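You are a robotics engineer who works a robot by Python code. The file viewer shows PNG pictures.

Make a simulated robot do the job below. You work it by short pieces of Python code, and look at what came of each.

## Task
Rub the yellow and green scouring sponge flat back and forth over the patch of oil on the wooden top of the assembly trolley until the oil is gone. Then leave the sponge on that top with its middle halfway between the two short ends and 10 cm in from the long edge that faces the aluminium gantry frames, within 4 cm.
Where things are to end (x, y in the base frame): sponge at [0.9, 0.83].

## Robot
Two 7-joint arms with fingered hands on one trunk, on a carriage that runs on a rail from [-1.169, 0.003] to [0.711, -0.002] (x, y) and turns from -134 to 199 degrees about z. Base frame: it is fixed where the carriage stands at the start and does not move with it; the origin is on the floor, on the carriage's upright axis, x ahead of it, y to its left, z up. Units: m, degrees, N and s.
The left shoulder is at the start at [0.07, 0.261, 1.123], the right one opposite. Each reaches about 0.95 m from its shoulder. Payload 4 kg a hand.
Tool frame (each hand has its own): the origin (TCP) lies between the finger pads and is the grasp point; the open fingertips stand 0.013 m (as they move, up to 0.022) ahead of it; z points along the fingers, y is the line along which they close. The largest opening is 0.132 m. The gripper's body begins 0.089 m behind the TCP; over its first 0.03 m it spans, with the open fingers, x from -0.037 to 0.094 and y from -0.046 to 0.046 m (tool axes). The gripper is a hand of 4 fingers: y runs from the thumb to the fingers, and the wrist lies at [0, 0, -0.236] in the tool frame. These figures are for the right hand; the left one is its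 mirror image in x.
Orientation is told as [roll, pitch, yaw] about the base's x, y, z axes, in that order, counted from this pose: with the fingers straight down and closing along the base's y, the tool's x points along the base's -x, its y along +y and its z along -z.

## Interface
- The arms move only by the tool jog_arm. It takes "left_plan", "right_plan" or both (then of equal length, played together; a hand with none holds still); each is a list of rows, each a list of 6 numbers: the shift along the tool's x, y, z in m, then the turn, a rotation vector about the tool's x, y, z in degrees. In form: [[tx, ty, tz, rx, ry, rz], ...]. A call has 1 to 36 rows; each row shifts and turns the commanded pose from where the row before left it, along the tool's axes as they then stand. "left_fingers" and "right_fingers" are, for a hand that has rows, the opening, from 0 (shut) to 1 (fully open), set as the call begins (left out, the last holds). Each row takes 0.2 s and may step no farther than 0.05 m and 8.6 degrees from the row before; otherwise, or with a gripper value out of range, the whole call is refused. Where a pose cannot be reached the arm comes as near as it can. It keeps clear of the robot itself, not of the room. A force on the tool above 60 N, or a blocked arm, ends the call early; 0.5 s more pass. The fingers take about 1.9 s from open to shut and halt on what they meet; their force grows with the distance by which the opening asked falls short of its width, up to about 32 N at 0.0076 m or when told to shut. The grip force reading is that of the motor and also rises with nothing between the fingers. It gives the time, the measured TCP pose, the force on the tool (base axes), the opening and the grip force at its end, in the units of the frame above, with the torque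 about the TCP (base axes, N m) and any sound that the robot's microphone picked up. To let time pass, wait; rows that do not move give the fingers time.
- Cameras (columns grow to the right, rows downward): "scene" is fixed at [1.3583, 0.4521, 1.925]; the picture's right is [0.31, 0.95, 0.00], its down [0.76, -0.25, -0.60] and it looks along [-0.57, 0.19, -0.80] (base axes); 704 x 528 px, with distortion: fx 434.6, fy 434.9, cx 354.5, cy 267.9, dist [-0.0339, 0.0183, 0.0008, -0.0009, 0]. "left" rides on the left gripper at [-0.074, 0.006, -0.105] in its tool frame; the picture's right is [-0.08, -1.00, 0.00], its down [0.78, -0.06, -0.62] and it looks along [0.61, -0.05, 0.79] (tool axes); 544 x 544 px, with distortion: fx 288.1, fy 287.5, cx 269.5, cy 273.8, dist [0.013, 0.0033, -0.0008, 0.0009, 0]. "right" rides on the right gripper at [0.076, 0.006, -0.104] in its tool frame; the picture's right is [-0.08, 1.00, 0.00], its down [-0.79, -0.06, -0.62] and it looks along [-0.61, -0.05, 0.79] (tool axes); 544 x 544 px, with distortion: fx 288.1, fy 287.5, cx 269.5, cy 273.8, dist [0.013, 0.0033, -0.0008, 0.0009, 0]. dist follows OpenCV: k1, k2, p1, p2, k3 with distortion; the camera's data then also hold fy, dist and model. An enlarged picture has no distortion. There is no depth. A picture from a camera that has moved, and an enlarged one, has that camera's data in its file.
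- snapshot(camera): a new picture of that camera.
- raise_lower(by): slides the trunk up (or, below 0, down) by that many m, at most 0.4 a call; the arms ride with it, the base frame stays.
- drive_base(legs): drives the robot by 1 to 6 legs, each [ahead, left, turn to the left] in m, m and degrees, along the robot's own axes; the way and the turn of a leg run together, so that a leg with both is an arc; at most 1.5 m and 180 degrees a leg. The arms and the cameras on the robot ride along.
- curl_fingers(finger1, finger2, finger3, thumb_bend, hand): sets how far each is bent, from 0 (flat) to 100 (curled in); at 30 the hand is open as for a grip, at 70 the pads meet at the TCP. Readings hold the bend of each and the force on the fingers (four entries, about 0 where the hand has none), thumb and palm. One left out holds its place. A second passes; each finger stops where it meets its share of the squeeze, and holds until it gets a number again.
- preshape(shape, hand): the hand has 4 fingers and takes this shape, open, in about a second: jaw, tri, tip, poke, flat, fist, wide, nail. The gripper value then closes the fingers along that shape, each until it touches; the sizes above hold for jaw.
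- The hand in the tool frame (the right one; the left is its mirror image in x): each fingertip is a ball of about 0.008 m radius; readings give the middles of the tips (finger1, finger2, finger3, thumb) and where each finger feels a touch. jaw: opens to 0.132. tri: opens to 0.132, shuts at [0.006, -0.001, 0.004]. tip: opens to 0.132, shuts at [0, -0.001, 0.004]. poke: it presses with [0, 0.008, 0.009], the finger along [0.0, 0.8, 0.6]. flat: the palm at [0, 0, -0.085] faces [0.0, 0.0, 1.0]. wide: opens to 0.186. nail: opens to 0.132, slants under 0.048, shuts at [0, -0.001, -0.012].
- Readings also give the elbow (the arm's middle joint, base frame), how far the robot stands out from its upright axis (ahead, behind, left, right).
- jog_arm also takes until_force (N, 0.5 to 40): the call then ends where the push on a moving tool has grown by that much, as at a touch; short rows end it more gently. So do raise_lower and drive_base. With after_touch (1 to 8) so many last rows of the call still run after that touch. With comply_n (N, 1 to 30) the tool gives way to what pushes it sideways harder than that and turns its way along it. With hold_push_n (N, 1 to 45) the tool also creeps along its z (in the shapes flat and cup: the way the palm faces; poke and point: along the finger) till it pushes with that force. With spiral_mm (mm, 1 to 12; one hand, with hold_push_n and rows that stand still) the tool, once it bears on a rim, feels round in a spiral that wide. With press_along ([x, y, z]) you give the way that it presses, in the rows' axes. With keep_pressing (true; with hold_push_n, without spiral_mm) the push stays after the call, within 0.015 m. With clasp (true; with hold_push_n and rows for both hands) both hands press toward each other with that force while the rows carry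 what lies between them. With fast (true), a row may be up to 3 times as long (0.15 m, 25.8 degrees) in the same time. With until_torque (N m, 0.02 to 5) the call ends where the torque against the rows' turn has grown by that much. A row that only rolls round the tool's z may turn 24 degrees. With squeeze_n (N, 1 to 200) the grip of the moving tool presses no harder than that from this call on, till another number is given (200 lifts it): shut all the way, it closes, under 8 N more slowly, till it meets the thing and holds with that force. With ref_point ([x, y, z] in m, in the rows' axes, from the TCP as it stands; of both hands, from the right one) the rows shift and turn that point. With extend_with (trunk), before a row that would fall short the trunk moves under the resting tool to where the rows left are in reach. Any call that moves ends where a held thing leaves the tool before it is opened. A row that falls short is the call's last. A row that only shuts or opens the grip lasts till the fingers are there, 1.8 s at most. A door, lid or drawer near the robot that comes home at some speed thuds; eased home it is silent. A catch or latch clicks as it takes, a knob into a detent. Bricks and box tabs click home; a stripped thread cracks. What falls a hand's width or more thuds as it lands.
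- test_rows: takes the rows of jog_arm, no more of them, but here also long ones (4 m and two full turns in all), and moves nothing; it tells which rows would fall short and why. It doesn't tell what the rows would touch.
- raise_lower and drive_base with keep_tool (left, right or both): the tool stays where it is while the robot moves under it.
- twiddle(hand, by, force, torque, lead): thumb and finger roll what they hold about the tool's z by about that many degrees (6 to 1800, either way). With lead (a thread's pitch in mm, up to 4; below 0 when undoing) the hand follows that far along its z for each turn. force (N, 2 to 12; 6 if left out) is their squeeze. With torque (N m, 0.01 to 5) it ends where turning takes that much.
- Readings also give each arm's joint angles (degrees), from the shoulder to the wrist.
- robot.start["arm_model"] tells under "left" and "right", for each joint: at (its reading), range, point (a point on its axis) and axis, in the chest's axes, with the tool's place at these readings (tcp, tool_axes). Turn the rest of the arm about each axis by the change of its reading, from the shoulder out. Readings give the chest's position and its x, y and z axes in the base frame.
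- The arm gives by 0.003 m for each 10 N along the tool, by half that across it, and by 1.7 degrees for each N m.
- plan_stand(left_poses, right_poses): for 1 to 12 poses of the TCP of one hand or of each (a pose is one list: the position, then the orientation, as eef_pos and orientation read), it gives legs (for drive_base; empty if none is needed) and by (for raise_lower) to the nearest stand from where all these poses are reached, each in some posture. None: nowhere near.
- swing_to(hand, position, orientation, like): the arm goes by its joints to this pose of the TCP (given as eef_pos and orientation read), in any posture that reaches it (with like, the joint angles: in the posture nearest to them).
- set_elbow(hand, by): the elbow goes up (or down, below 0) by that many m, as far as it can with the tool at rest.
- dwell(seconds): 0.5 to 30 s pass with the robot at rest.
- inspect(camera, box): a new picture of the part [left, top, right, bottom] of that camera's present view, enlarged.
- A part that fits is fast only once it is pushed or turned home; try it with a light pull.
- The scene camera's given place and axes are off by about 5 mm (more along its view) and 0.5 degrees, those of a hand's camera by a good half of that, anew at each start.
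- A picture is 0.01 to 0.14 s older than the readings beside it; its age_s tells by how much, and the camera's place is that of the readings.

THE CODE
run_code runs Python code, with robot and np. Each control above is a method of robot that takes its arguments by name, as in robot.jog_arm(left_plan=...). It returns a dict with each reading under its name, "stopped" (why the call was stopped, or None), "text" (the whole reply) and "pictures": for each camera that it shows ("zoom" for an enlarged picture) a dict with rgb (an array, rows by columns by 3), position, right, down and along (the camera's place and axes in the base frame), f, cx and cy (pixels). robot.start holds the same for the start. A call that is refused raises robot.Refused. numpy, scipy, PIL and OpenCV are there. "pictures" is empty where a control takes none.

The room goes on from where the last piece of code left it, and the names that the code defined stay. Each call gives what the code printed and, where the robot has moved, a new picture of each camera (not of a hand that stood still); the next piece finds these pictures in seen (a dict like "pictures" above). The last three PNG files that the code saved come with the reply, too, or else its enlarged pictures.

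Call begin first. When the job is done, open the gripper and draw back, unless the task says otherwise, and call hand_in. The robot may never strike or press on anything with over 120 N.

Request:
begin()

```text
The code runs in /workdir/runs/start0.
t: 0.0
left_eef_pos: [0.3758, 0.5363, 1.0035]
left_orientation: [0.1, 0.0, 0.1]
left_contact_force: [-0.8, -0.1, -0.5]
left_moment: [0.01, -0.02, -0.02]
left_gripper_width: 0.1318
left_grasp_force: 0.0
left_shape: jaw
left_bend: [30.0, 30.0, 30.0, 30.0]
left_finger forces: [0.0, 0.1, 0.0, 0.1, 0.0, 0.0]
left_fingertips: [[-0.0231, 0.0732, 0.0053], [0.0005, 0.0743, 0.0049], [0.0233, 0.0751, 0.0053], [-0.0005, -0.076, 0.004]]
left_joint angles: [20.9, 111.9, -21.1, 105.5, -70.0, 85.8, -83.1]
left_elbow: [0.05, 0.6117, 1.2523]
right_eef_pos: [0.5542, 0.0177, 1.05]
right_orientation: [0.0, 0.0, 0.0]
right_contact_force: [0.7, 0.4, -0.5]
right_moment: [0.02, 0.0, 0.02]
right_gripper_width: 0.1319
right_grasp_force: 0.0
right_shape: jaw
right_bend: [30.0, 30.0, 30.0, 30.0]
right_finger forces: [0.1, 0.1, 0.0, 0.1, 0.0, 0.0]
right_fingertips: [[0.0235, 0.0736, 0.005], [0.0006, 0.0749, 0.004], [-0.0224, 0.0739, 0.0049], [-0.0005, -0.0744, 0.0042]]
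right_joint angles: [91.3, 6.6, -64.9, 92.7, 92.7, -115.2, -3.0]
right_elbow: [0.4433, -0.2728, 1.1434]
trunk travel left (down, up): [-0.6, 0.34]
robot x, y, heading: [0.0021, 0.0028, 0.0]
stands out: [0.921, 1.379, 0.687, 0.344]
chest position: [-0.0006, -0.0001, 1.1232]
chest axes: [[1.0, 0.0, 0.0], [0.0, 1.0, 0.0], [0.0, 0.0, 1.0]]
at 0 s; pictures: scene, right, left
```

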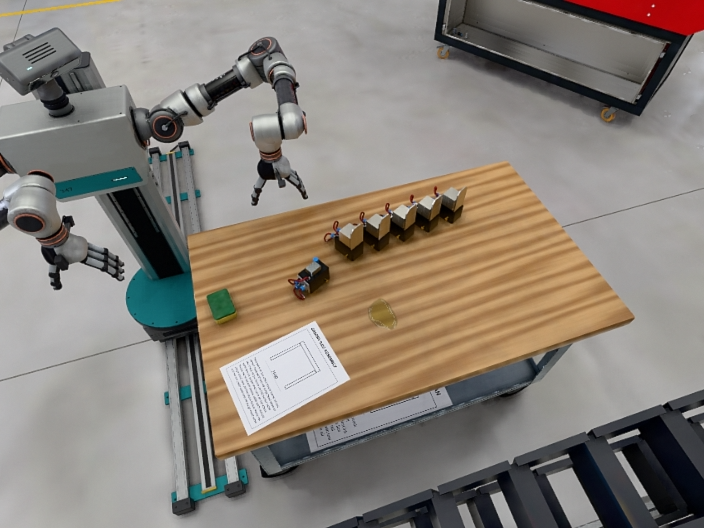

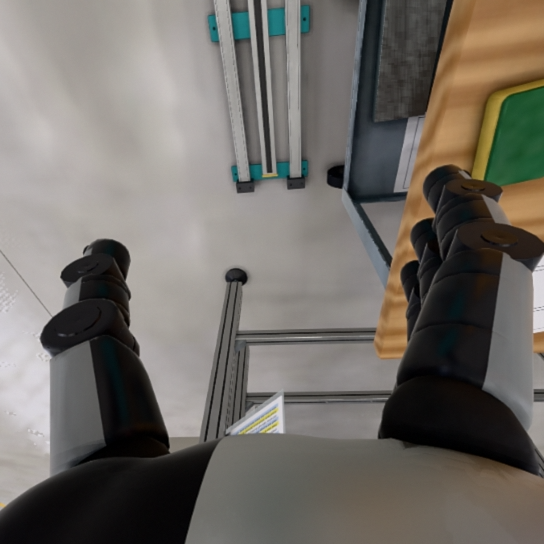

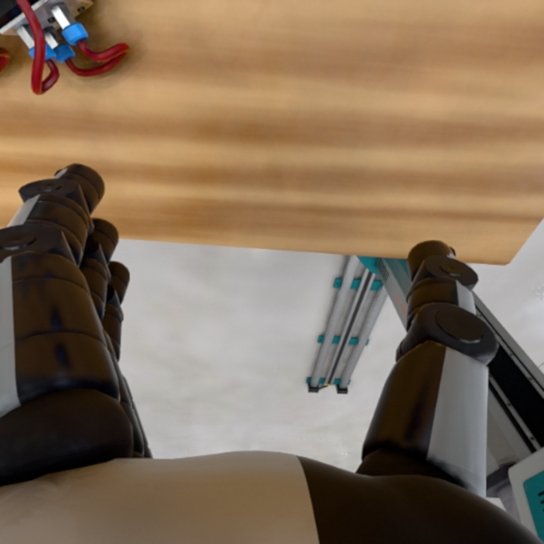

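```python
import numpy as np, cv2
from PIL import Image
print(robot.start.keys())
for k,v in robot.start['pictures'].items():
    print(k,{a:b for a,b in v.items() if a!='rgb'})
print(robot.start['arm_model'])
r1=robot.inspect(camera='scene',box=[170,220,430,460])
Image.fromarray(r1['pictures']['zoom']['rgb']).save('z1.png')
print({a:b for a,b in r1['pictures']['zoom'].items() if a!='rgb'})
r2=robot.inspect(camera='scene',box=[190,270,260,340])
Image.fromarray(r2['pictures']['zoom']['rgb']).save('z2.png')
r3=robot.inspect(camera='scene',box=[340,270,430,360])
Image.fromarray(r3['pictures']['zoom']['rgb']).save('z3.png')
```

```text
dict_keys(['stopped', 'text', 't', 'left_eef_pos', 'left_orientation', 'left_contact_force', 'left_moment', 'left_gripper_width', 'left_grasp_force', 'left_shape', 'left_bend', 'left_finger forces', 'left_fingertips', 'left_joint angles', 'left_elbow', 'right_eef_pos', 'right_orientation', 'right_contact_force', 'right_moment', 'right_gripper_width', 'right_grasp_force', 'right_shape', 'right_bend', 'right_finger forces', 'right_fingertips', 'right_joint angles', 'right_elbow', 'trunk travel left (down, up)', 'robot x, y, heading', 'stands out', 'chest position', 'chest axes', 'pictures', 'arm_model'])
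scene {'position': array([1.3583, 0.4521, 1.925 ]), 'right': array([0.3112, 0.9503, 0.    ]), 'down': array([ 0.7592, -0.2486, -0.6015]), 'along': array([-0.5716,  0.1872, -0.7989]), 'f': 434.6, 'cx': 354.5, 'cy': 267.9, 'fy': 434.9, 'dist': array([-0.0339,  0.0183,  0.0008, -0.0009,  0.    ]), 'model': 'radial', 'age_s': 0.039}
right {'position': array([0.4788, 0.023 , 1.1532]), 'right': array([ 0.0777,  0.997 , -0.    ]), 'down': array([ 0.7847, -0.0611,  0.6168]), 'along': array([ 0.6149, -0.048 , -0.7871]), 'f': 288.1, 'cx': 269.5, 'cy': 273.8, 'fy': 287.5, 'dist': array([ 0.013 ,  0.0033, -0.0008,  0.0009,  0.    ]), 'model': 'radial', 'age_s': 0.049}
left {'position': array([0.4501, 0.5422, 1.1095]), 'right': array([ 7.72e-02, -9.97e-01, -8.00e-04]), 'down': array([-0.7846, -0.0613,  0.617 ]), 'along': array([-0.6153, -0.0471, -0.787 ]), 'f': 288.1, 'cx': 269.5, 'cy': 273.8, 'fy': 287.5, 'dist': array([ 0.013 ,  0.0033, -0.0008,  0.0009,  0.    ]), 'model': 'radial', 'age_s': 0.032}
{'left': {'at': [20.93, 111.89, -21.08, 105.53, -70.0, 85.85, -83.14], 'range': [[-66.0, 170.0], [-23.0, 147.0], [-147.0, 147.0], [2.0, 144.0], [-164.0, 164.0], [-115.0, 115.0], [-172.0, 172.0]], 'point': [[0.07, 0.1879, 0.0], [0.07, 0.261, 0.0], [0.0551, 0.3647, 0.0389], [0.0514, 0.6109, 0.1304], [0.1604, 0.6275, 0.1335], [0.3752, 0.5364, 0.1172], [0.3752, 0.5364, 0.0622]], 'axis': [[0.0, -1.0, 0.0], [0.934, 0.0, 0.3572], [0.1332, -0.9279, -0.3482], [-0.0266, 0.3479, -0.9372], [-0.9902, 0.1192, 0.0724], [0.1195, 0.9928, 0.0003], [0.0, -0.0003, 1.0]], 'slides': [False, False, False, False, False, False, False], 'tcp': [0.3752, 0.5365, -0.1192], 'tool_axes': [[-1.0, 0.0, 0.0], [0.0, 1.0, 0.0003], [0.0, 0.0003, -1.0]]}, 'right': {'at': [91.28, 6.59, -64.87, 92.72, 92.71, -115.16, -2.96],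 'range': [[-66.0, 170.0], [-23.0, 147.0], [-147.0, 147.0], [2.0, 144.0], [-164.0, 164.0], [-115.0, 115.0], [-172.0, 172.0]], 'point': [[0.07, -0.1879, 0.0], [0.07, -0.261, 0.0], [0.181, -0.2739, 0.0025], [0.443, -0.2756, 0.0217], [0.4792, -0.1823, 0.068], [0.5545, 0.0174, 0.1635], [0.5544, 0.0174, 0.1085]], 'axis': [[0.0, -1.0, 0.0], [0.0224, 0.0, -0.9997], [0.9931, -0.1148, 0.0222], [-0.069, -0.4218, 0.904], [0.0471, 0.9038, 0.4253], [0.9987, -0.0519, -0.0003], [-0.0003, 0.0001, -1.0]], 'slides': [False, False, False, False, False, False, False], 'tcp': [0.5544, 0.0174, -0.0728], 'tool_axes': [[-1.0, 0.0004, 0.0003], [0.0004, 1.0, 0.0001], [-0.0003, 0.0001, -1.0]]}}
{'position': array([1.3583, 0.4521, 1.925 ]), 'right': array([0.3112, 0.9503, 0.    ]), 'down': array([ 0.7592, -0.2486, -0.6015]), 'along': array([-0.5716,  0.1872, -0.7989]), 'f': 943.7, 'cx': 471.2, 'cy': 104.5, 'age_s': 0.039}
at 0 s; pictures: z1.png, z2.png, z3.png
```

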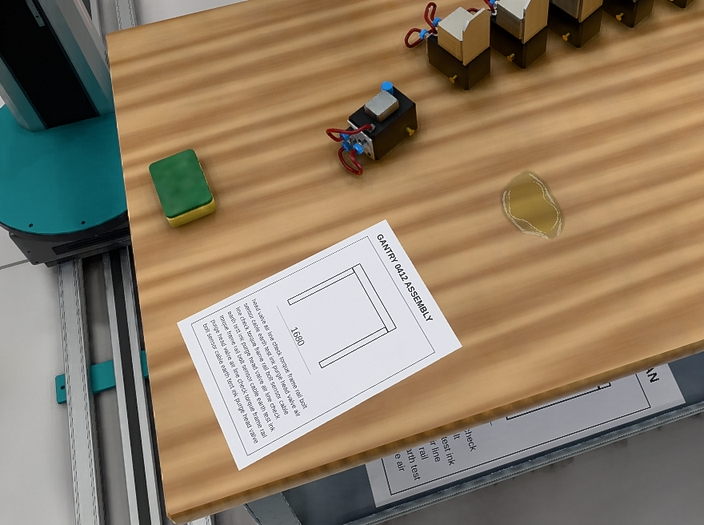

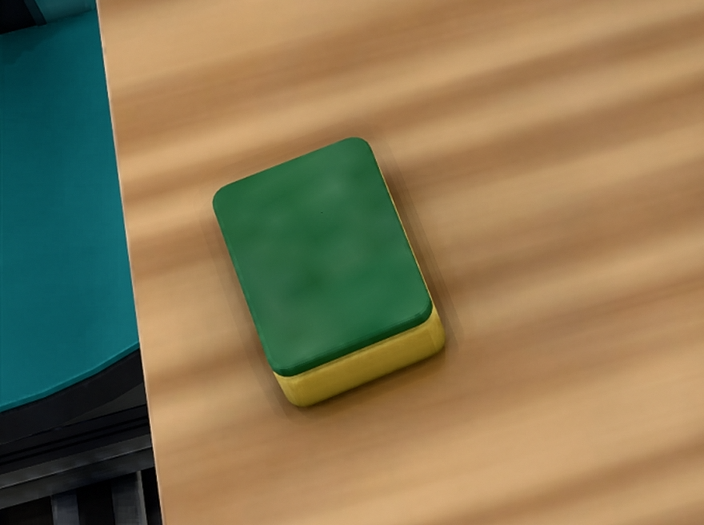

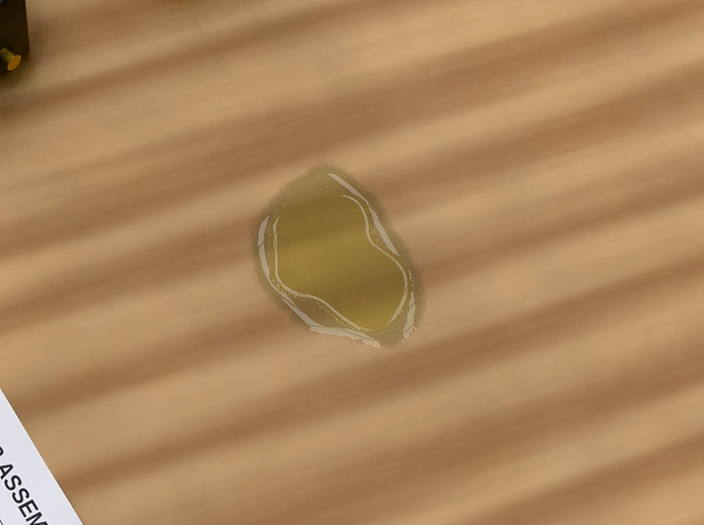

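```python
from scipy.spatial.transform import Rotation as Rot
def ray(p,u,v):
    if 'dist' in p and p.get('dist') is not None:
        K=np.array([[p['f'],0,p['cx']],[0,p.get('fy',p['f']),p['cy']],[0,0,1]])
        x,y=cv2.undistortPoints(np.array([[[u,v]]],float),K,np.array(p['dist'],float))[0,0]
    else:
        x=(u-p['cx'])/p['f'];y=(v-p['cy'])/p.get('fy',p['f'])
    d=np.array(p['along'])+x*np.array(p['right'])+y*np.array(p['down'])
    return np.array(p['position']),d/np.linalg.norm(d)
def onz(p,u,v,z):
    o,d=ray(p,u,v);return o+d*(z-o[2])/d[2]
def tri(*obs):
    A=np.zeros((3,3));b=np.zeros(3);rs=[ray(*o) for o in obs]
    for o,d in rs:
        M=np.eye(3)-np.outer(d,d);A+=M;b+=M@o
    X=np.linalg.solve(A,b)
    return X,[round(float(np.linalg.norm(np.cross(X-o,d))),4) for o,d in rs]
def proj(p,X):
    X=np.array(X,float)-p['position']
    c=np.array([X@p['right'],X@p['down'],X@p['along']])
    K=np.array([[p['f'],0,p['cx']],[0,p.get('fy',p['f']),p['cy']],[0,0,1]])
    return cv2.projectPoints(c[None],np.zeros(3),np.zeros(3),K,np.array(p.get('dist',np.zeros(5)),float))[0][0,0]
np.set_printoptions(precision=4,suppress=True)
P=robot.start['pictures'];S0=P['scene']
print(tri((S0,188,236),(P['left'],508,265)))
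print(tri((S0,215,457),(P['right'],379,358)))
Z1=r1['pictures']['zoom'];Z2=r2['pictures']['zoom'];Z3=r3['pictures']['zoom']
for z in (0.8,0.82,0.85,0.88):
    print(z,[onz(S0,u,v,z)[:2] for u,v in [(188,236),(508,162),(634,319),(215,457)]])
for c in ('left','right'):
    Image.fromarray(P[c]['rgb']).resize((1088,1088),Image.LANCZOS).save(c+'.png')
Image.fromarray(S0['rgb']).resize((1408,1056),Image.LANCZOS).save('s.png')
```

```text
(array([0.2484, 0.2147, 0.8034]), [0.0007, 0.0007])
(array([0.9964, 0.2081, 0.7934]), [0.0005, 0.0005])
0.8 [array([0.2441, 0.2136]), array([0.2406, 1.4647]), array([0.9979, 1.4564]), array([0.9984, 0.21  ])]
0.82 [array([0.2639, 0.2179]), array([0.2605, 1.4467]), array([1.0043, 1.4386]), array([1.0048, 0.2143])]
0.85 [array([0.2936, 0.2242]), array([0.2903, 1.4197]), array([1.0139, 1.4118]), array([1.0144, 0.2208])]
0.88 [array([0.3233, 0.2306]), array([0.3201, 1.3927]), array([1.0235, 1.385 ]), array([1.024 , 0.2272])]
at 0 s; pictures: left.png, right.png, s.png
```

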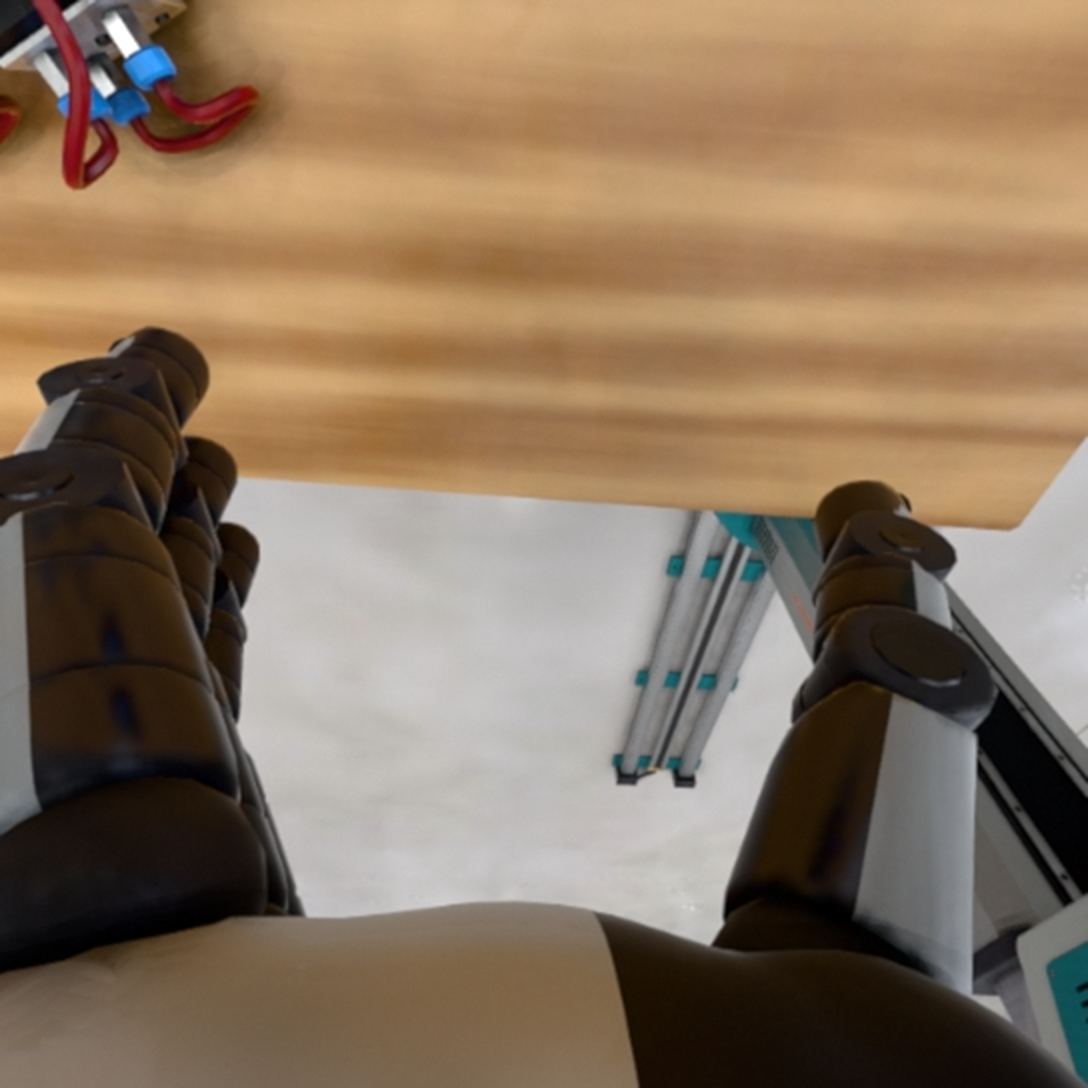

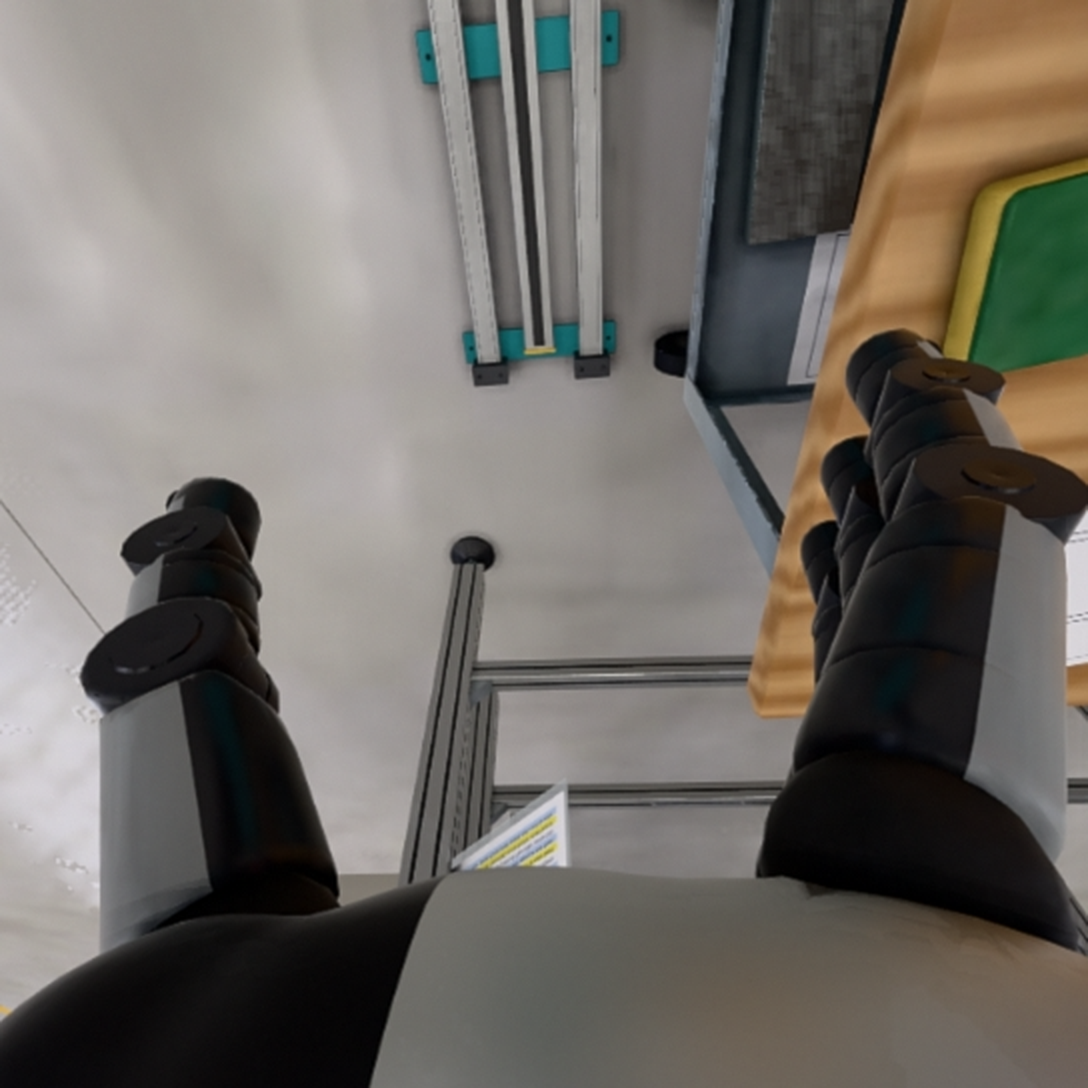

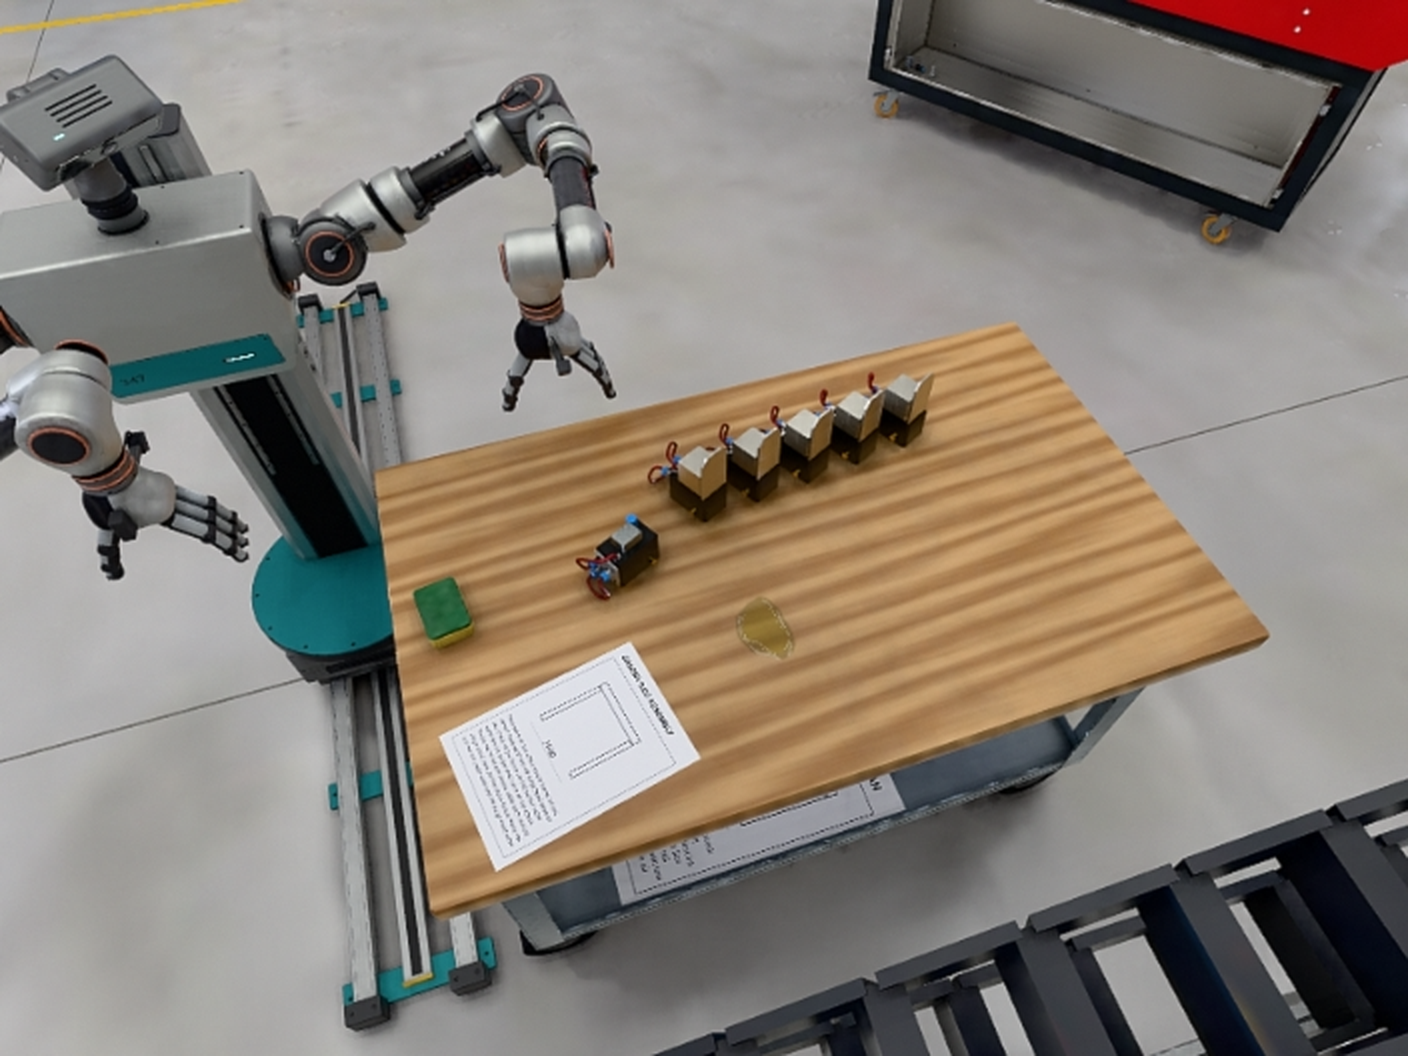

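```python
ZT=0.80
print('sponge top',[onz(Z2,u,v,0.83) for u,v in [(208,190),(366,132),(437,316),(277,383)]])
print('sponge bottom',[onz(Z2,u,v,0.80) for u,v in [(293,411),(450,350)]])
print(tri((Z2,214,197),(P['right'],503,100)))
print('oil',[onz(Z3,u,v,ZT)[:2] for u,v in [(325,165),(252,240),(270,300),(310,335),(395,348),(425,300),(390,215),(338,258)]])
print('paper',[onz(Z1,u,v,ZT)[:2] for u,v in [(177,323),(386,220),(462,347),(240,470)]])
print('valve',[onz(Z1,u,v,ZT)[:2] for u,v in [(375,162),(417,130),(355,177),(465,90),(490,75),(527,70)]])
print('disc',[onz(S0,u,v,0.2)[:2] for u,v in [(126,298),(160,326),(190,320)]])
for yaw in (0,90,180,-90):
    print(yaw,robot.plan_stand(left_poses=[[0.59,0.285,0.82,0,0,yaw],[0.76,0.74,0.82,0,0,yaw],[0.9,0.83,0.82,0,0,yaw]])['text'])
    print(yaw,robot.plan_stand(right_poses=[[0.59,0.285,0.82,0,0,yaw],[0.76,0.74,0.82,0,0,yaw],[0.9,0.83,0.82,0,0,yaw]])['text'])
```

```text
sponge top [array([0.5337, 0.2498, 0.83  ]), array([0.525 , 0.3143, 0.83  ]), array([0.6214, 0.3283, 0.83  ]), array([0.6323, 0.2649, 0.83  ])]
sponge bottom [array([0.6272, 0.2641, 0.8   ]), array([0.6187, 0.3274, 0.8   ])]
(array([0.5371, 0.2486, 0.8248]), [0.0034, 0.0034])
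oil [array([0.6898, 0.7552]), array([0.7213, 0.7034]), array([0.7578, 0.7004]), array([0.7831, 0.7128]), array([0.8034, 0.7509]), array([0.7824, 0.7754]), array([0.7294, 0.7767]), array([0.7453, 0.7419])]
paper [array([0.7673, 0.2523]), array([0.7049, 0.5436]), array([0.9105, 0.5867]), array([0.9726, 0.2974])]
valve [array([0.6083, 0.5533]), array([0.5731, 0.6259]), array([0.624 , 0.5201]), array([0.5244, 0.7153]), array([0.5087, 0.7606]), array([0.5171, 0.8177])]
disc [array([-0.0443, -0.2313]), array([ 0.1625, -0.0845]), array([0.173 , 0.0488])]
0 legs: [[0.7084, -0.0017, 0.0]]
by: 0.1
0 legs: None
by: None
90 legs: [[0.7084, -0.0017, 0.0]]
by: 0.1
90 legs: None
by: None
180 legs: [[0.7084, -0.0017, 0.0]]
by: 0.1
180 legs: None
by: None
-90 legs: [[0.7084, -0.0017, 0.0]]
by: 0.1
-90 legs: None
by: None
at 0 s; pictures: scene
```

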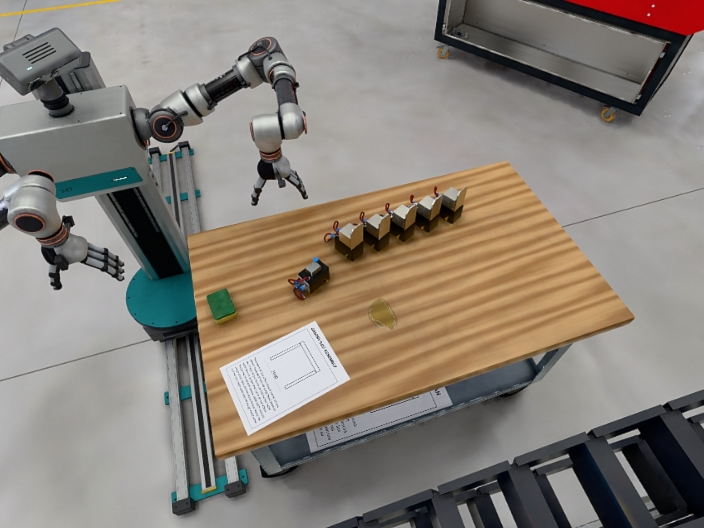

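```python
R0=np.diag([-1.,1,-1])
def Rof(o): return Rot.from_euler('xyz',o,degrees=True).as_matrix()@R0
last=robot.start
def show(r,h='left'):
    global last
    last=r
    print('t',r['t'],'stopped',r['stopped'])
    for k in ('eef_pos','orientation','contact_force','moment','gripper_width','grasp_force','finger forces','joint angles','elbow'):
        print(' ',k,r.get(h+'_'+k),end=';')
    print()
def rows_to(p0,Ra,p1,Rb,step=0.03,astep=6,n=None):
    p0=np.array(p0,float);p1=np.array(p1,float)
    rv=Rot.from_matrix(Ra.T@Rb).as_rotvec()
    if n is None: n=max(1,int(np.ceil(max(np.linalg.norm(p1-p0)/step,np.degrees(np.linalg.norm(rv))/astep))))
    rows=[];R=Ra.copy();dR=Rot.from_rotvec(rv/n).as_matrix()
    for i in range(n):
        rows.append([float(x) for x in list(R.T@(p1-p0)/n)+list(np.degrees(rv/n))]);R=R@dR
    return rows
def plan(h,p,o=None,**k):
    Ra=Rof(last[h+'_orientation']);Rb=Ra if o is None else Rof(o)
    return rows_to(last[h+'_eef_pos'],Ra,p,Rb,**k)
def go(h,p,o=None,step=0.03,astep=6,**kw):
    r=robot.jog_arm(**{h+'_plan':plan(h,p,o,step=step,astep=astep)},**kw);show(r,h);return r
rows=plan('left',[0.578,0.289,0.98],[0,0,8])
print(robot.test_rows(left_plan=rows)['text'])
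r=go('left',[0.578,0.289,0.98],[0,0,8])
print(r['text'])
```

```text
every row is in reach
left fingertips at the last pose, as now bent (base frame): [[0.59, 0.365, 0.975], [0.567, 0.362, 0.975], [0.544, 0.359, 0.975], [0.587, 0.214, 0.977]]
t 3.3 stopped None
  eef_pos [0.5785, 0.2874, 0.9827];  orientation [-0.1, -0.2, 7.9];  contact_force [0.6, 0.4, -0.3];  moment [0.0, 0.01, -0.04];  gripper_width 0.1319;  grasp_force 0.1;  finger forces [0.0, 0.0, 0.1, 0.0, 0.0, 0.1];  joint angles [-48.1, 142.6, 36.7, 87.3, -54.6, 70.7, -54.0];  elbow [0.3169, 0.4707, 1.3098];
t: 3.3
left_eef_pos: [0.5785, 0.2874, 0.9827]
left_orientation: [-0.1, -0.2, 7.9]
left_contact_force: [0.6, 0.4, -0.3]
left_moment: [0.0, 0.01, -0.04]
left_gripper_width: 0.1319
left_grasp_force: 0.1
left_shape: jaw
left_bend: [30.0, 30.0, 30.0, 30.0]
left_finger forces: [0.0, 0.0, 0.1, 0.0, 0.0, 0.1]
left_fingertips: [[-0.0231, 0.0732, 0.0053], [0.0005, 0.0743, 0.0049], [0.0233, 0.0751, 0.0053], [-0.0005, -0.076, 0.004]]
left_joint angles: [-48.1, 142.6, 36.7, 87.3, -54.6, 70.7, -54.0]
left_elbow: [0.3169, 0.4707, 1.3098]
right_eef_pos: [0.554, 0.0178, 1.0501]
right_orientation: [0.0, 0.0, 0.0]
right_contact_force: [0.6, -0.3, -0.3]
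right_moment: [0.0, 0.02, -0.02]
right_gripper_width: 0.1319
right_grasp_force: 0.2
right_shape: jaw
right_bend: [30.0, 30.0, 30.0, 30.0]
right_finger forces: [0.1, 0.1, 0.1, 0.0, 0.1, 0.0]
right_fingertips: [[0.0235, 0.0736, 0.005], [0.0006, 0.0749, 0.004], [-0.0224, 0.0739, 0.0049], [-0.0005, -0.0744, 0.0042]]
right_joint angles: [91.3, 6.6, -64.9, 92.7, 92.7, -115.1, -3.0]
right_elbow: [0.4433, -0.2728, 1.1434]
left joints allow a turn about the tool's z of: [120.0, -230.0]
trunk travel left (down, up): [-0.6, 0.34]
robot x, y, heading: [0.0021, 0.0028, 0.0]
stands out: [0.921, 1.379, 0.556, 0.344]
chest position: [-0.0007, 0.0, 1.1235]
chest axes: [[1.0, 0.0, 0.0001], [0.0, 1.0, -0.0001], [-0.0001, 0.0001, 1.0]]
at 3 s; pictures: scene, left
```

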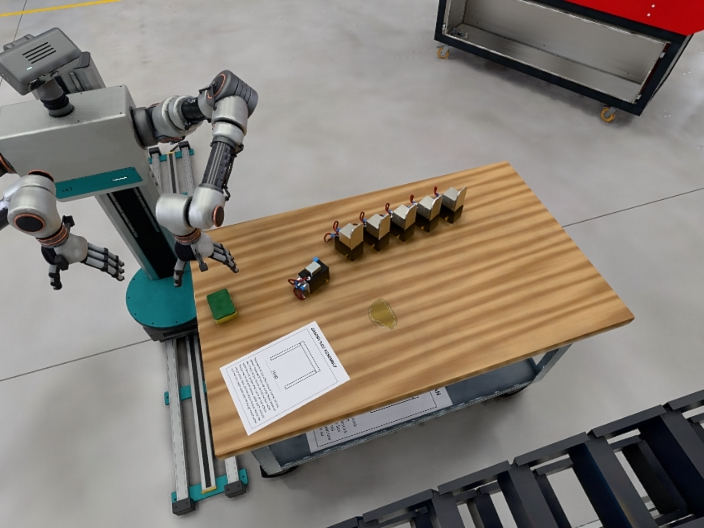

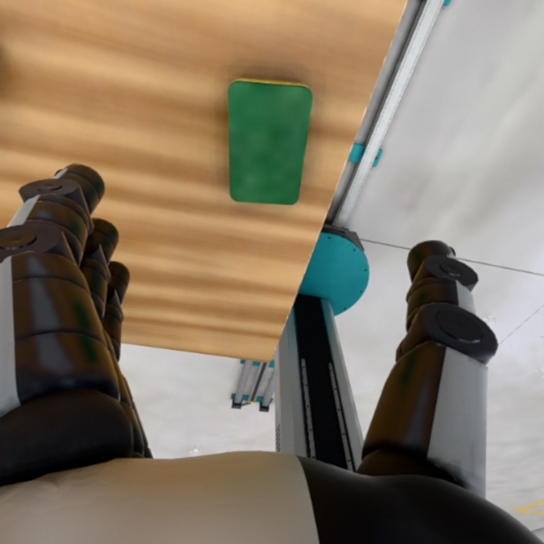

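```python
L1=seen['left']
def greenrect(p,z,thr=None):
    im=p['rgb'];hsv=cv2.cvtColor(im,cv2.COLOR_RGB2HSV)
    m=((hsv[...,0]>45)&(hsv[...,0]<82)&(hsv[...,1]>90)&(hsv[...,2]>35)).astype(np.uint8)
    m=cv2.morphologyEx(m,cv2.MORPH_OPEN,np.ones((3,3),np.uint8))
    cs,_=cv2.findContours(m,cv2.RETR_EXTERNAL,cv2.CHAIN_APPROX_NONE)
    c=max(cs,key=cv2.contourArea)[:,0]
    pts=np.array([onz(p,u,v,z)[:2] for u,v in c],np.float32)
    (cx,cy),(w,h),a=cv2.minAreaRect(pts*1000)
    return np.round([cx,cy,w,h,a],1)
for z in (0.82,0.825,0.83,0.835,0.84):
    print(z,greenrect(L1,z),greenrect(Z2,z))
print(tri((S0,188,236),(P['left'],508,265),(L1,272,361)))
rz=robot.inspect(camera='left',box=[190,60,350,220]);Image.fromarray(rz['pictures']['zoom']['rgb']).save('z1.png')
print(robot.test_rows(left_plan=plan('left',[0.578,0.289,0.83],[0,0,8]))['text'])
```

```text
0.82 [581.  289.7  98.   67.    8.4] [571.  287.3  99.4  65.4   8.6]
0.825 [582.3 290.   96.1  65.7   8.4] [574.5 288.1  99.   65.1   8.6]
0.83 [583.6 290.2  94.3  64.5   8.4] [578.1 288.8  98.5  64.8   8.6]
0.835 [584.9 290.5  92.5  63.2   8.4] [581.6 289.5  98.1  64.5   8.6]
0.84 [586.2 290.7  90.7  62.    8.4] [585.2 290.3  97.6  64.2   8.6]
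(array([0.2465, 0.2118, 0.799 ]), [0.0031, 0.0008, 0.003])
every row is in reach
left fingertips at the last pose, as now bent (base frame): [[0.588, 0.367, 0.823], [0.566, 0.364, 0.823], [0.543, 0.361, 0.823], [0.587, 0.215, 0.824]]
at 3 s; pictures: scene, z1.png
```

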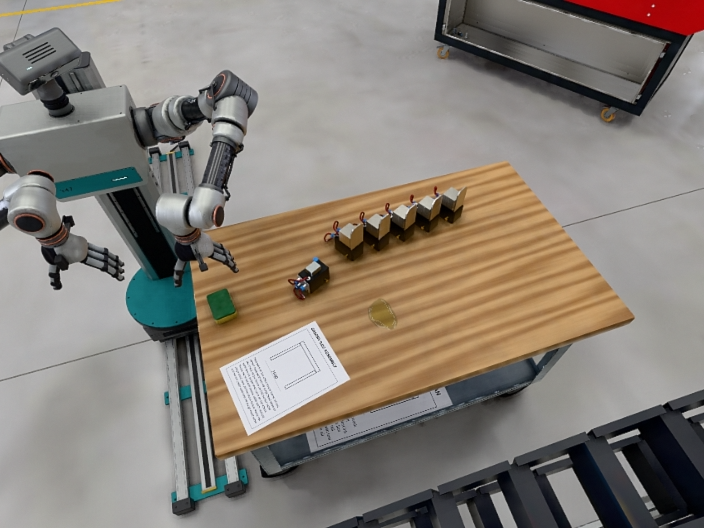

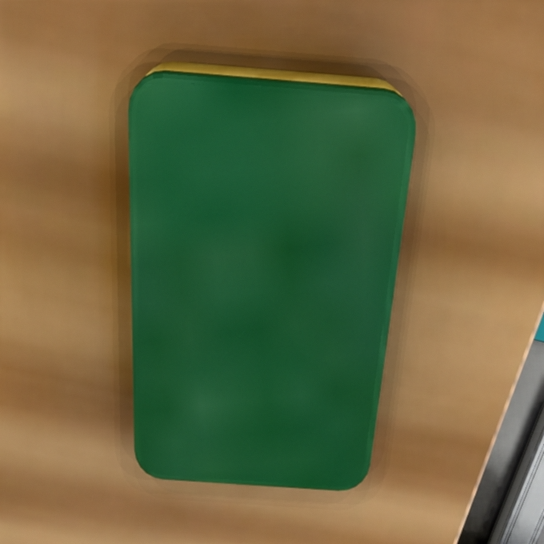

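```python
Z6=[0,0,0,0,0,0]
r=robot.jog_arm(left_plan=[Z6]*3,left_fingers=0.48);print(r['left_gripper_width'],r['left_fingertips'],r['left_eef_pos'])
r=robot.jog_arm(left_plan=[Z6]*3,left_fingers=0.75);print(r['left_gripper_width'],r['left_fingertips'],r['left_eef_pos'])
last=r
r=go('left',[0.583,0.290,0.88],[0,0,8.4],step=0.02)
```

```text
0.0628 [[-0.0226, 0.0388, 0.0053], [0.0005, 0.0388, 0.0042], [0.0233, 0.0394, 0.0052], [-0.0001, -0.0407, 0.004]] [0.5783, 0.288, 0.9812]
0.0985 [[-0.0232, 0.0574, 0.0052], [-0.0008, 0.0576, 0.0046], [0.0226, 0.0574, 0.0052], [0.0, -0.059, 0.004]] [0.5783, 0.2881, 0.9813]
t 9.1 stopped None
  eef_pos [0.5802, 0.2896, 0.8805];  orientation [0.1, 0.1, 8.2];  contact_force [0.6, -0.5, 0.5];  moment [0.02, -0.01, 0.0];  gripper_width 0.0986;  grasp_force 0.1;  finger forces [0.0, 0.0, 0.0, 0.0, 0.0, 0.0];  joint angles [-57.2, 143.7, 33.6, 88.0, -58.2, 59.5, -52.1];  elbow [0.343, 0.4705, 1.2671];
at 9 s; pictures: scene, left
```

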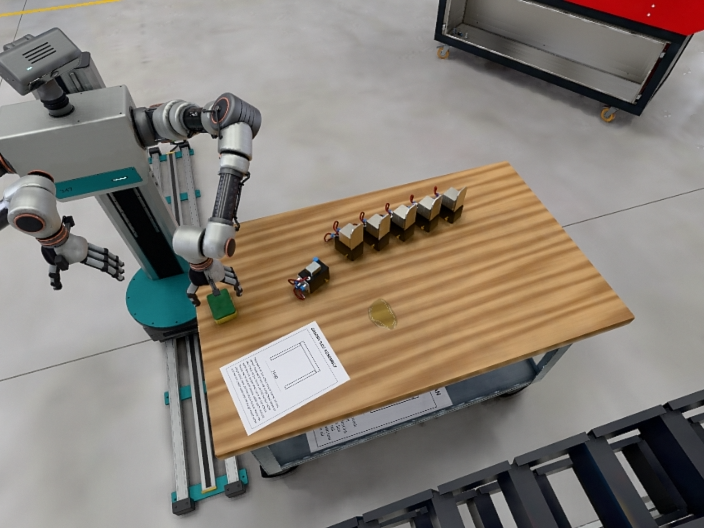

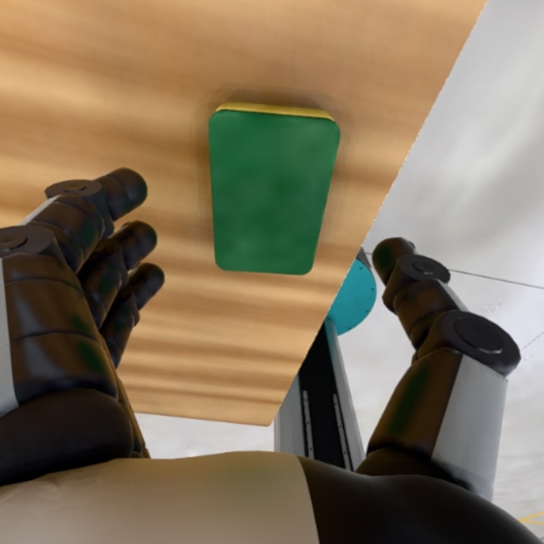

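```python
L2=seen['left']
for z in (0.825,0.828,0.83,0.832,0.835):
    print(z,greenrect(L1,z),greenrect(L2,z))
r=go('left',[0.583,0.290,0.835],[0,0,8.4],step=0.01)
r=robot.jog_arm(left_plan=[[0,0,0.002,0,0,0]]*14,until_force=2.5);show(r);print(r['text'])
```

```text
0.825 [582.3 290.   96.1  65.7   8.4] [580.6 289.7  97.9  66.7   8.3]
0.828 [583.1 290.1  95.   65.    8.4] [582.  290.   96.1  65.4   8.3]
0.83 [583.6 290.2  94.3  64.5   8.4] [582.9 290.2  94.8  64.6   8.3]
0.832 [584.1 290.3  93.6  64.    8.4] [583.8 290.4  93.6  63.8   8.3]
0.835 [584.9 290.5  92.5  63.2   8.4] [585.2 290.7  91.8  62.5   8.3]
t 10.6 stopped None
  eef_pos [0.5846, 0.292, 0.8336];  orientation [0.0, 0.2, 8.8];  contact_force [-0.4, -0.2, 0.1];  moment [-0.03, 0.01, 0.03];  gripper_width 0.0986;  grasp_force 0.1;  finger forces [0.0, 0.0, 0.1, 0.0, 0.1, 0.0];  joint angles [-62.4, 144.2, 33.5, 86.3, -59.9, 55.7, -51.5];  elbow [0.3581, 0.465, 1.2448];
t 13.3 stopped stopped in row 11 (left hand): the force on the tool changed by as much as was asked; the commanded pose now lies on the row's line, as far along as the tool got
  eef_pos [0.5844, 0.2914, 0.8139];  orientation [0.0, 0.2, 8.8];  contact_force [-0.3, -0.4, -0.1];  moment [0.0, -0.03, -0.03];  gripper_width 0.0988;  grasp_force 0.0;  finger forces [0.1, 0.0, 0.1, 0.1, 0.0, 0.1];  joint angles [-64.5, 144.9, 33.1, 85.7, -60.4, 53.7, -51.2];  elbow [0.3654, 0.4597, 1.233];
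t: 13.3
left_eef_pos: [0.5844, 0.2914, 0.8139]
left_orientation: [0.0, 0.2, 8.8]
left_contact_force: [-0.3, -0.4, -0.1]
left_moment: [0.0, -0.03, -0.03]
left_gripper_width: 0.0988
left_grasp_force: 0.0
left_shape: jaw
left_bend: [40.0, 40.0, 40.0, 40.0]
left_finger forces: [0.1, 0.0, 0.1, 0.1, 0.0, 0.1]
left_fingertips: [[-0.0231, 0.0582, 0.0046], [-0.0008, 0.0576, 0.0046], [0.0226, 0.0574, 0.0052], [0.0, -0.059, 0.004]]
left_joint angles: [-64.5, 144.9, 33.1, 85.7, -60.4, 53.7, -51.2]
left_elbow: [0.3654, 0.4597, 1.233]
right_eef_pos: [0.5541, 0.0177, 1.05]
right_orientation: [0.0, 0.0, 0.0]
right_contact_force: [0.2, -0.1, -0.3]
right_moment: [-0.02, 0.02, -0.02]
right_gripper_width: 0.1319
right_grasp_force: 0.1
right_shape: jaw
right_bend: [30.0, 30.0, 30.0, 30.0]
right_finger forces: [0.0, 0.0, 0.0, 0.0, 0.0, 0.0]
right_fingertips: [[0.0235, 0.0736, 0.005], [0.0006, 0.0749, 0.004], [-0.0224, 0.0739, 0.0049], [-0.0005, -0.0744, 0.0042]]
right_joint angles: [91.4, 6.6, -64.8, 92.6, 92.8, -115.2, -3.0]
right_elbow: [0.4456, -0.2728, 1.146]
left joints allow a turn about the tool's z of: [120.0, -220.0]
trunk travel left (down, up): [-0.599, 0.341]
robot x, y, heading: [0.0021, 0.0028, 0.0]
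stands out: [0.921, 1.379, 0.544, 0.344]
chest position: [-0.0001, 0.0005, 1.1217]
chest axes: [[1.0, 0.0, 0.0001], [0.0, 1.0, 0.0], [-0.0001, 0.0, 1.0]]
stopped in row 11 (left hand): the force on the tool changed by as much as was asked; the commanded pose now lies on the row's line, as far along as the tool got
at 13 s; pictures: scene, left
```

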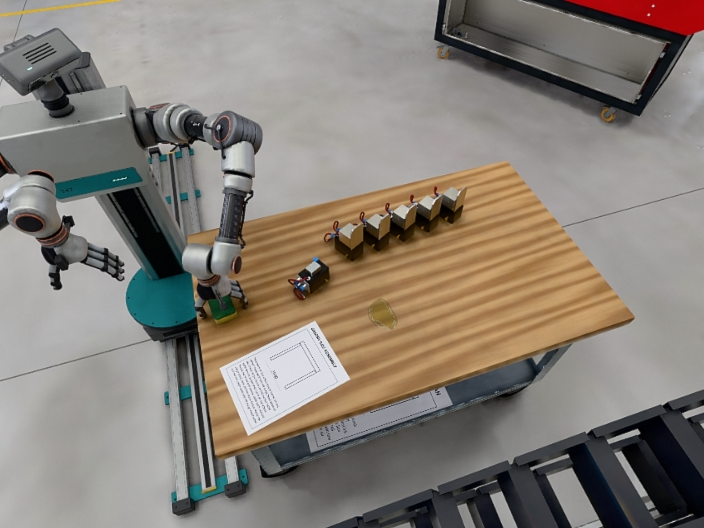

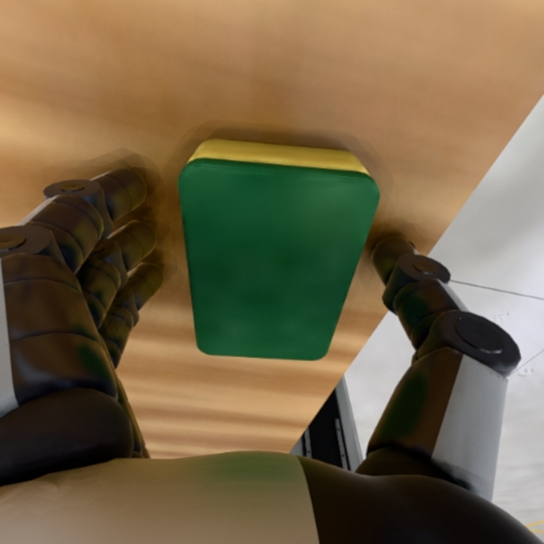

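```python
r=robot.jog_arm(left_plan=[[0,-0.0005,-0.004,0,0,0.15]]*2+[Z6]*2);show(r)
r=robot.jog_arm(left_plan=[Z6]*4,left_fingers=0.0,squeeze_n=18);show(r)
r=robot.dwell(seconds=0.8);show(r);print(r['text'])
```

```text
t 14.2 stopped None
  eef_pos [0.5838, 0.2901, 0.8228];  orientation [0.0, 0.1, 8.3];  contact_force [-1.0, -0.3, -0.6];  moment [0.03, -0.03, 0.0];  gripper_width 0.0988;  grasp_force 0.1;  finger forces [0.1, 0.0, 0.1, 0.0, 0.0, 0.0];  joint angles [-63.6, 144.8, 33.2, 86.1, -60.1, 54.5, -51.7];  elbow [0.3646, 0.4603, 1.2366];
t 17.1 stopped None
  eef_pos [0.5838, 0.2901, 0.8228];  orientation [0.0, 0.1, 8.3];  contact_force [0.3, -0.1, -0.7];  moment [-0.02, 0.0, 0.01];  gripper_width 0.0502;  grasp_force 0.2;  finger forces [0.1, 0.0, 0.1, 0.1, 0.1, 0.1];  joint angles [-63.6, 144.8, 33.2, 86.1, -60.1, 54.5, -51.7];  elbow [0.3646, 0.4603, 1.2366];
t 17.9 stopped None
  eef_pos [0.5838, 0.2901, 0.823];  orientation [0.0, 0.1, 8.3];  contact_force [-0.1, -0.5, 0.5];  moment [-0.02, 0.03, 0.01];  gripper_width 0.0425;  grasp_force 0.1;  finger forces [0.0, 0.0, 0.0, 0.1, 0.1, 0.0];  joint angles [-63.5, 144.8, 33.2, 86.1, -60.1, 54.5, -51.7];  elbow [0.3646, 0.4603, 1.2366];
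t: 17.9
left_eef_pos: [0.5838, 0.2901, 0.823]
left_orientation: [0.0, 0.1, 8.3]
left_contact_force: [-0.1, -0.5, 0.5]
left_mean force: [0.14, 0.13, 0.46]
left_moment: [-0.02, 0.03, 0.01]
left_gripper_width: 0.0425
left_grasp_force: 0.1
left_shape: jaw
left_bend: [66.0, 66.0, 66.0, 46.0]
left_finger forces: [0.0, 0.0, 0.0, 0.1, 0.1, 0.0]
left_fingertips: [[-0.0226, 0.0136, 0.0073], [-0.0001, 0.014, 0.0063], [0.0233, 0.0137, 0.0063], [-0.0004, -0.0524, 0.0036]]
left_joint angles: [-63.5, 144.8, 33.2, 86.1, -60.1, 54.5, -51.7]
left_elbow: [0.3646, 0.4603, 1.2366]
right_eef_pos: [0.5541, 0.0178, 1.05]
right_orientation: [0.0, 0.0, 0.0]
right_contact_force: [-0.4, 0.4, 0.0]
right_mean force: [-0.16, 0.11, 0.55]
right_moment: [0.01, 0.02, 0.0]
right_gripper_width: 0.1319
right_grasp_force: 0.0
right_shape: jaw
right_bend: [30.0, 30.0, 30.0, 30.0]
right_finger forces: [0.1, 0.0, 0.0, 0.0, 0.1, 0.1]
right_fingertips: [[0.0235, 0.0736, 0.005], [0.0006, 0.0749, 0.004], [-0.0224, 0.0739, 0.0049], [-0.0005, -0.0744, 0.0042]]
right_joint angles: [91.4, 6.6, -64.8, 92.6, 92.8, -115.2, -3.0]
right_elbow: [0.4456, -0.2728, 1.146]
trunk travel left (down, up): [-0.599, 0.341]
robot x, y, heading: [0.0021, 0.0028, 0.0]
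stands out: [0.921, 1.379, 0.545, 0.344]
chest position: [-0.0, 0.0005, 1.1217]
chest axes: [[1.0, 0.0, 0.0], [0.0, 1.0, 0.0], [0.0, 0.0, 1.0]]
at 18 s; pictures: scene, left
```

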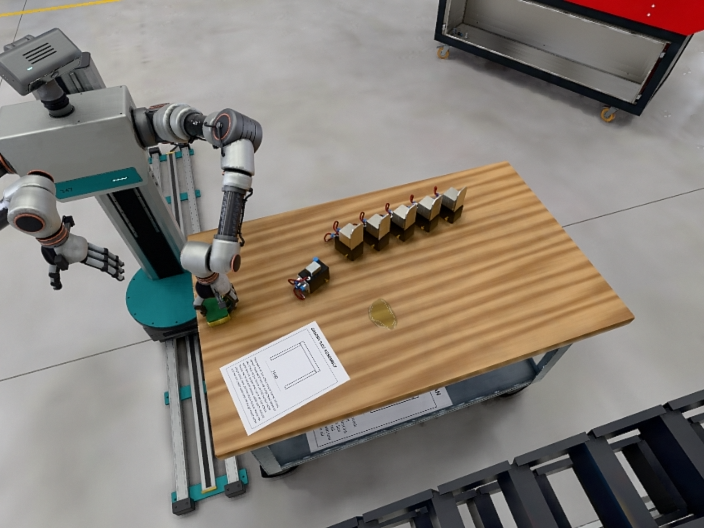

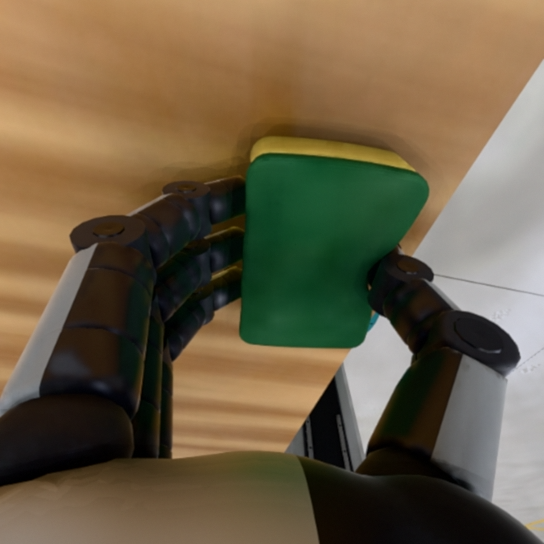

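```python
r=robot.dwell(seconds=1.0);show(r);print(r['left_fingertips'],r['left_bend'])
rz=robot.inspect(camera='left',box=[160,100,480,420]);Image.fromarray(rz['pictures']['zoom']['rgb']).save('z1.png')
rz=robot.inspect(camera='scene',box=[175,260,265,340]);Image.fromarray(rz['pictures']['zoom']['rgb']).save('z2.png')
rz=robot.inspect(camera='right',box=[384,20,544,220]);Image.fromarray(rz['pictures']['zoom']['rgb']).save('z3.png')
```

```text
t 19.4 stopped None
  eef_pos [0.5837, 0.2901, 0.8232];  orientation [0.0, 0.1, 8.3];  contact_force [0.2, -0.3, 0.7];  moment [-0.02, -0.02, 0.0];  gripper_width 0.0265;  grasp_force 18.6;  finger forces [0.1, 0.0, 0.0, 0.1, 0.0, 0.1];  joint angles [-63.5, 144.7, 33.2, 86.1, -60.1, 54.5, -51.7];  elbow [0.3646, 0.4603, 1.2366];
[[-0.0227, 0.0012, 0.0042], [-0.0003, 0.0013, 0.0041], [0.0224, -0.0003, 0.0042], [0.0005, -0.0419, 0.004]] [73.0, 73.0, 73.0, 50.0]
at 19 s; pictures: scene, left, z1.png, z2.png, z3.png
```

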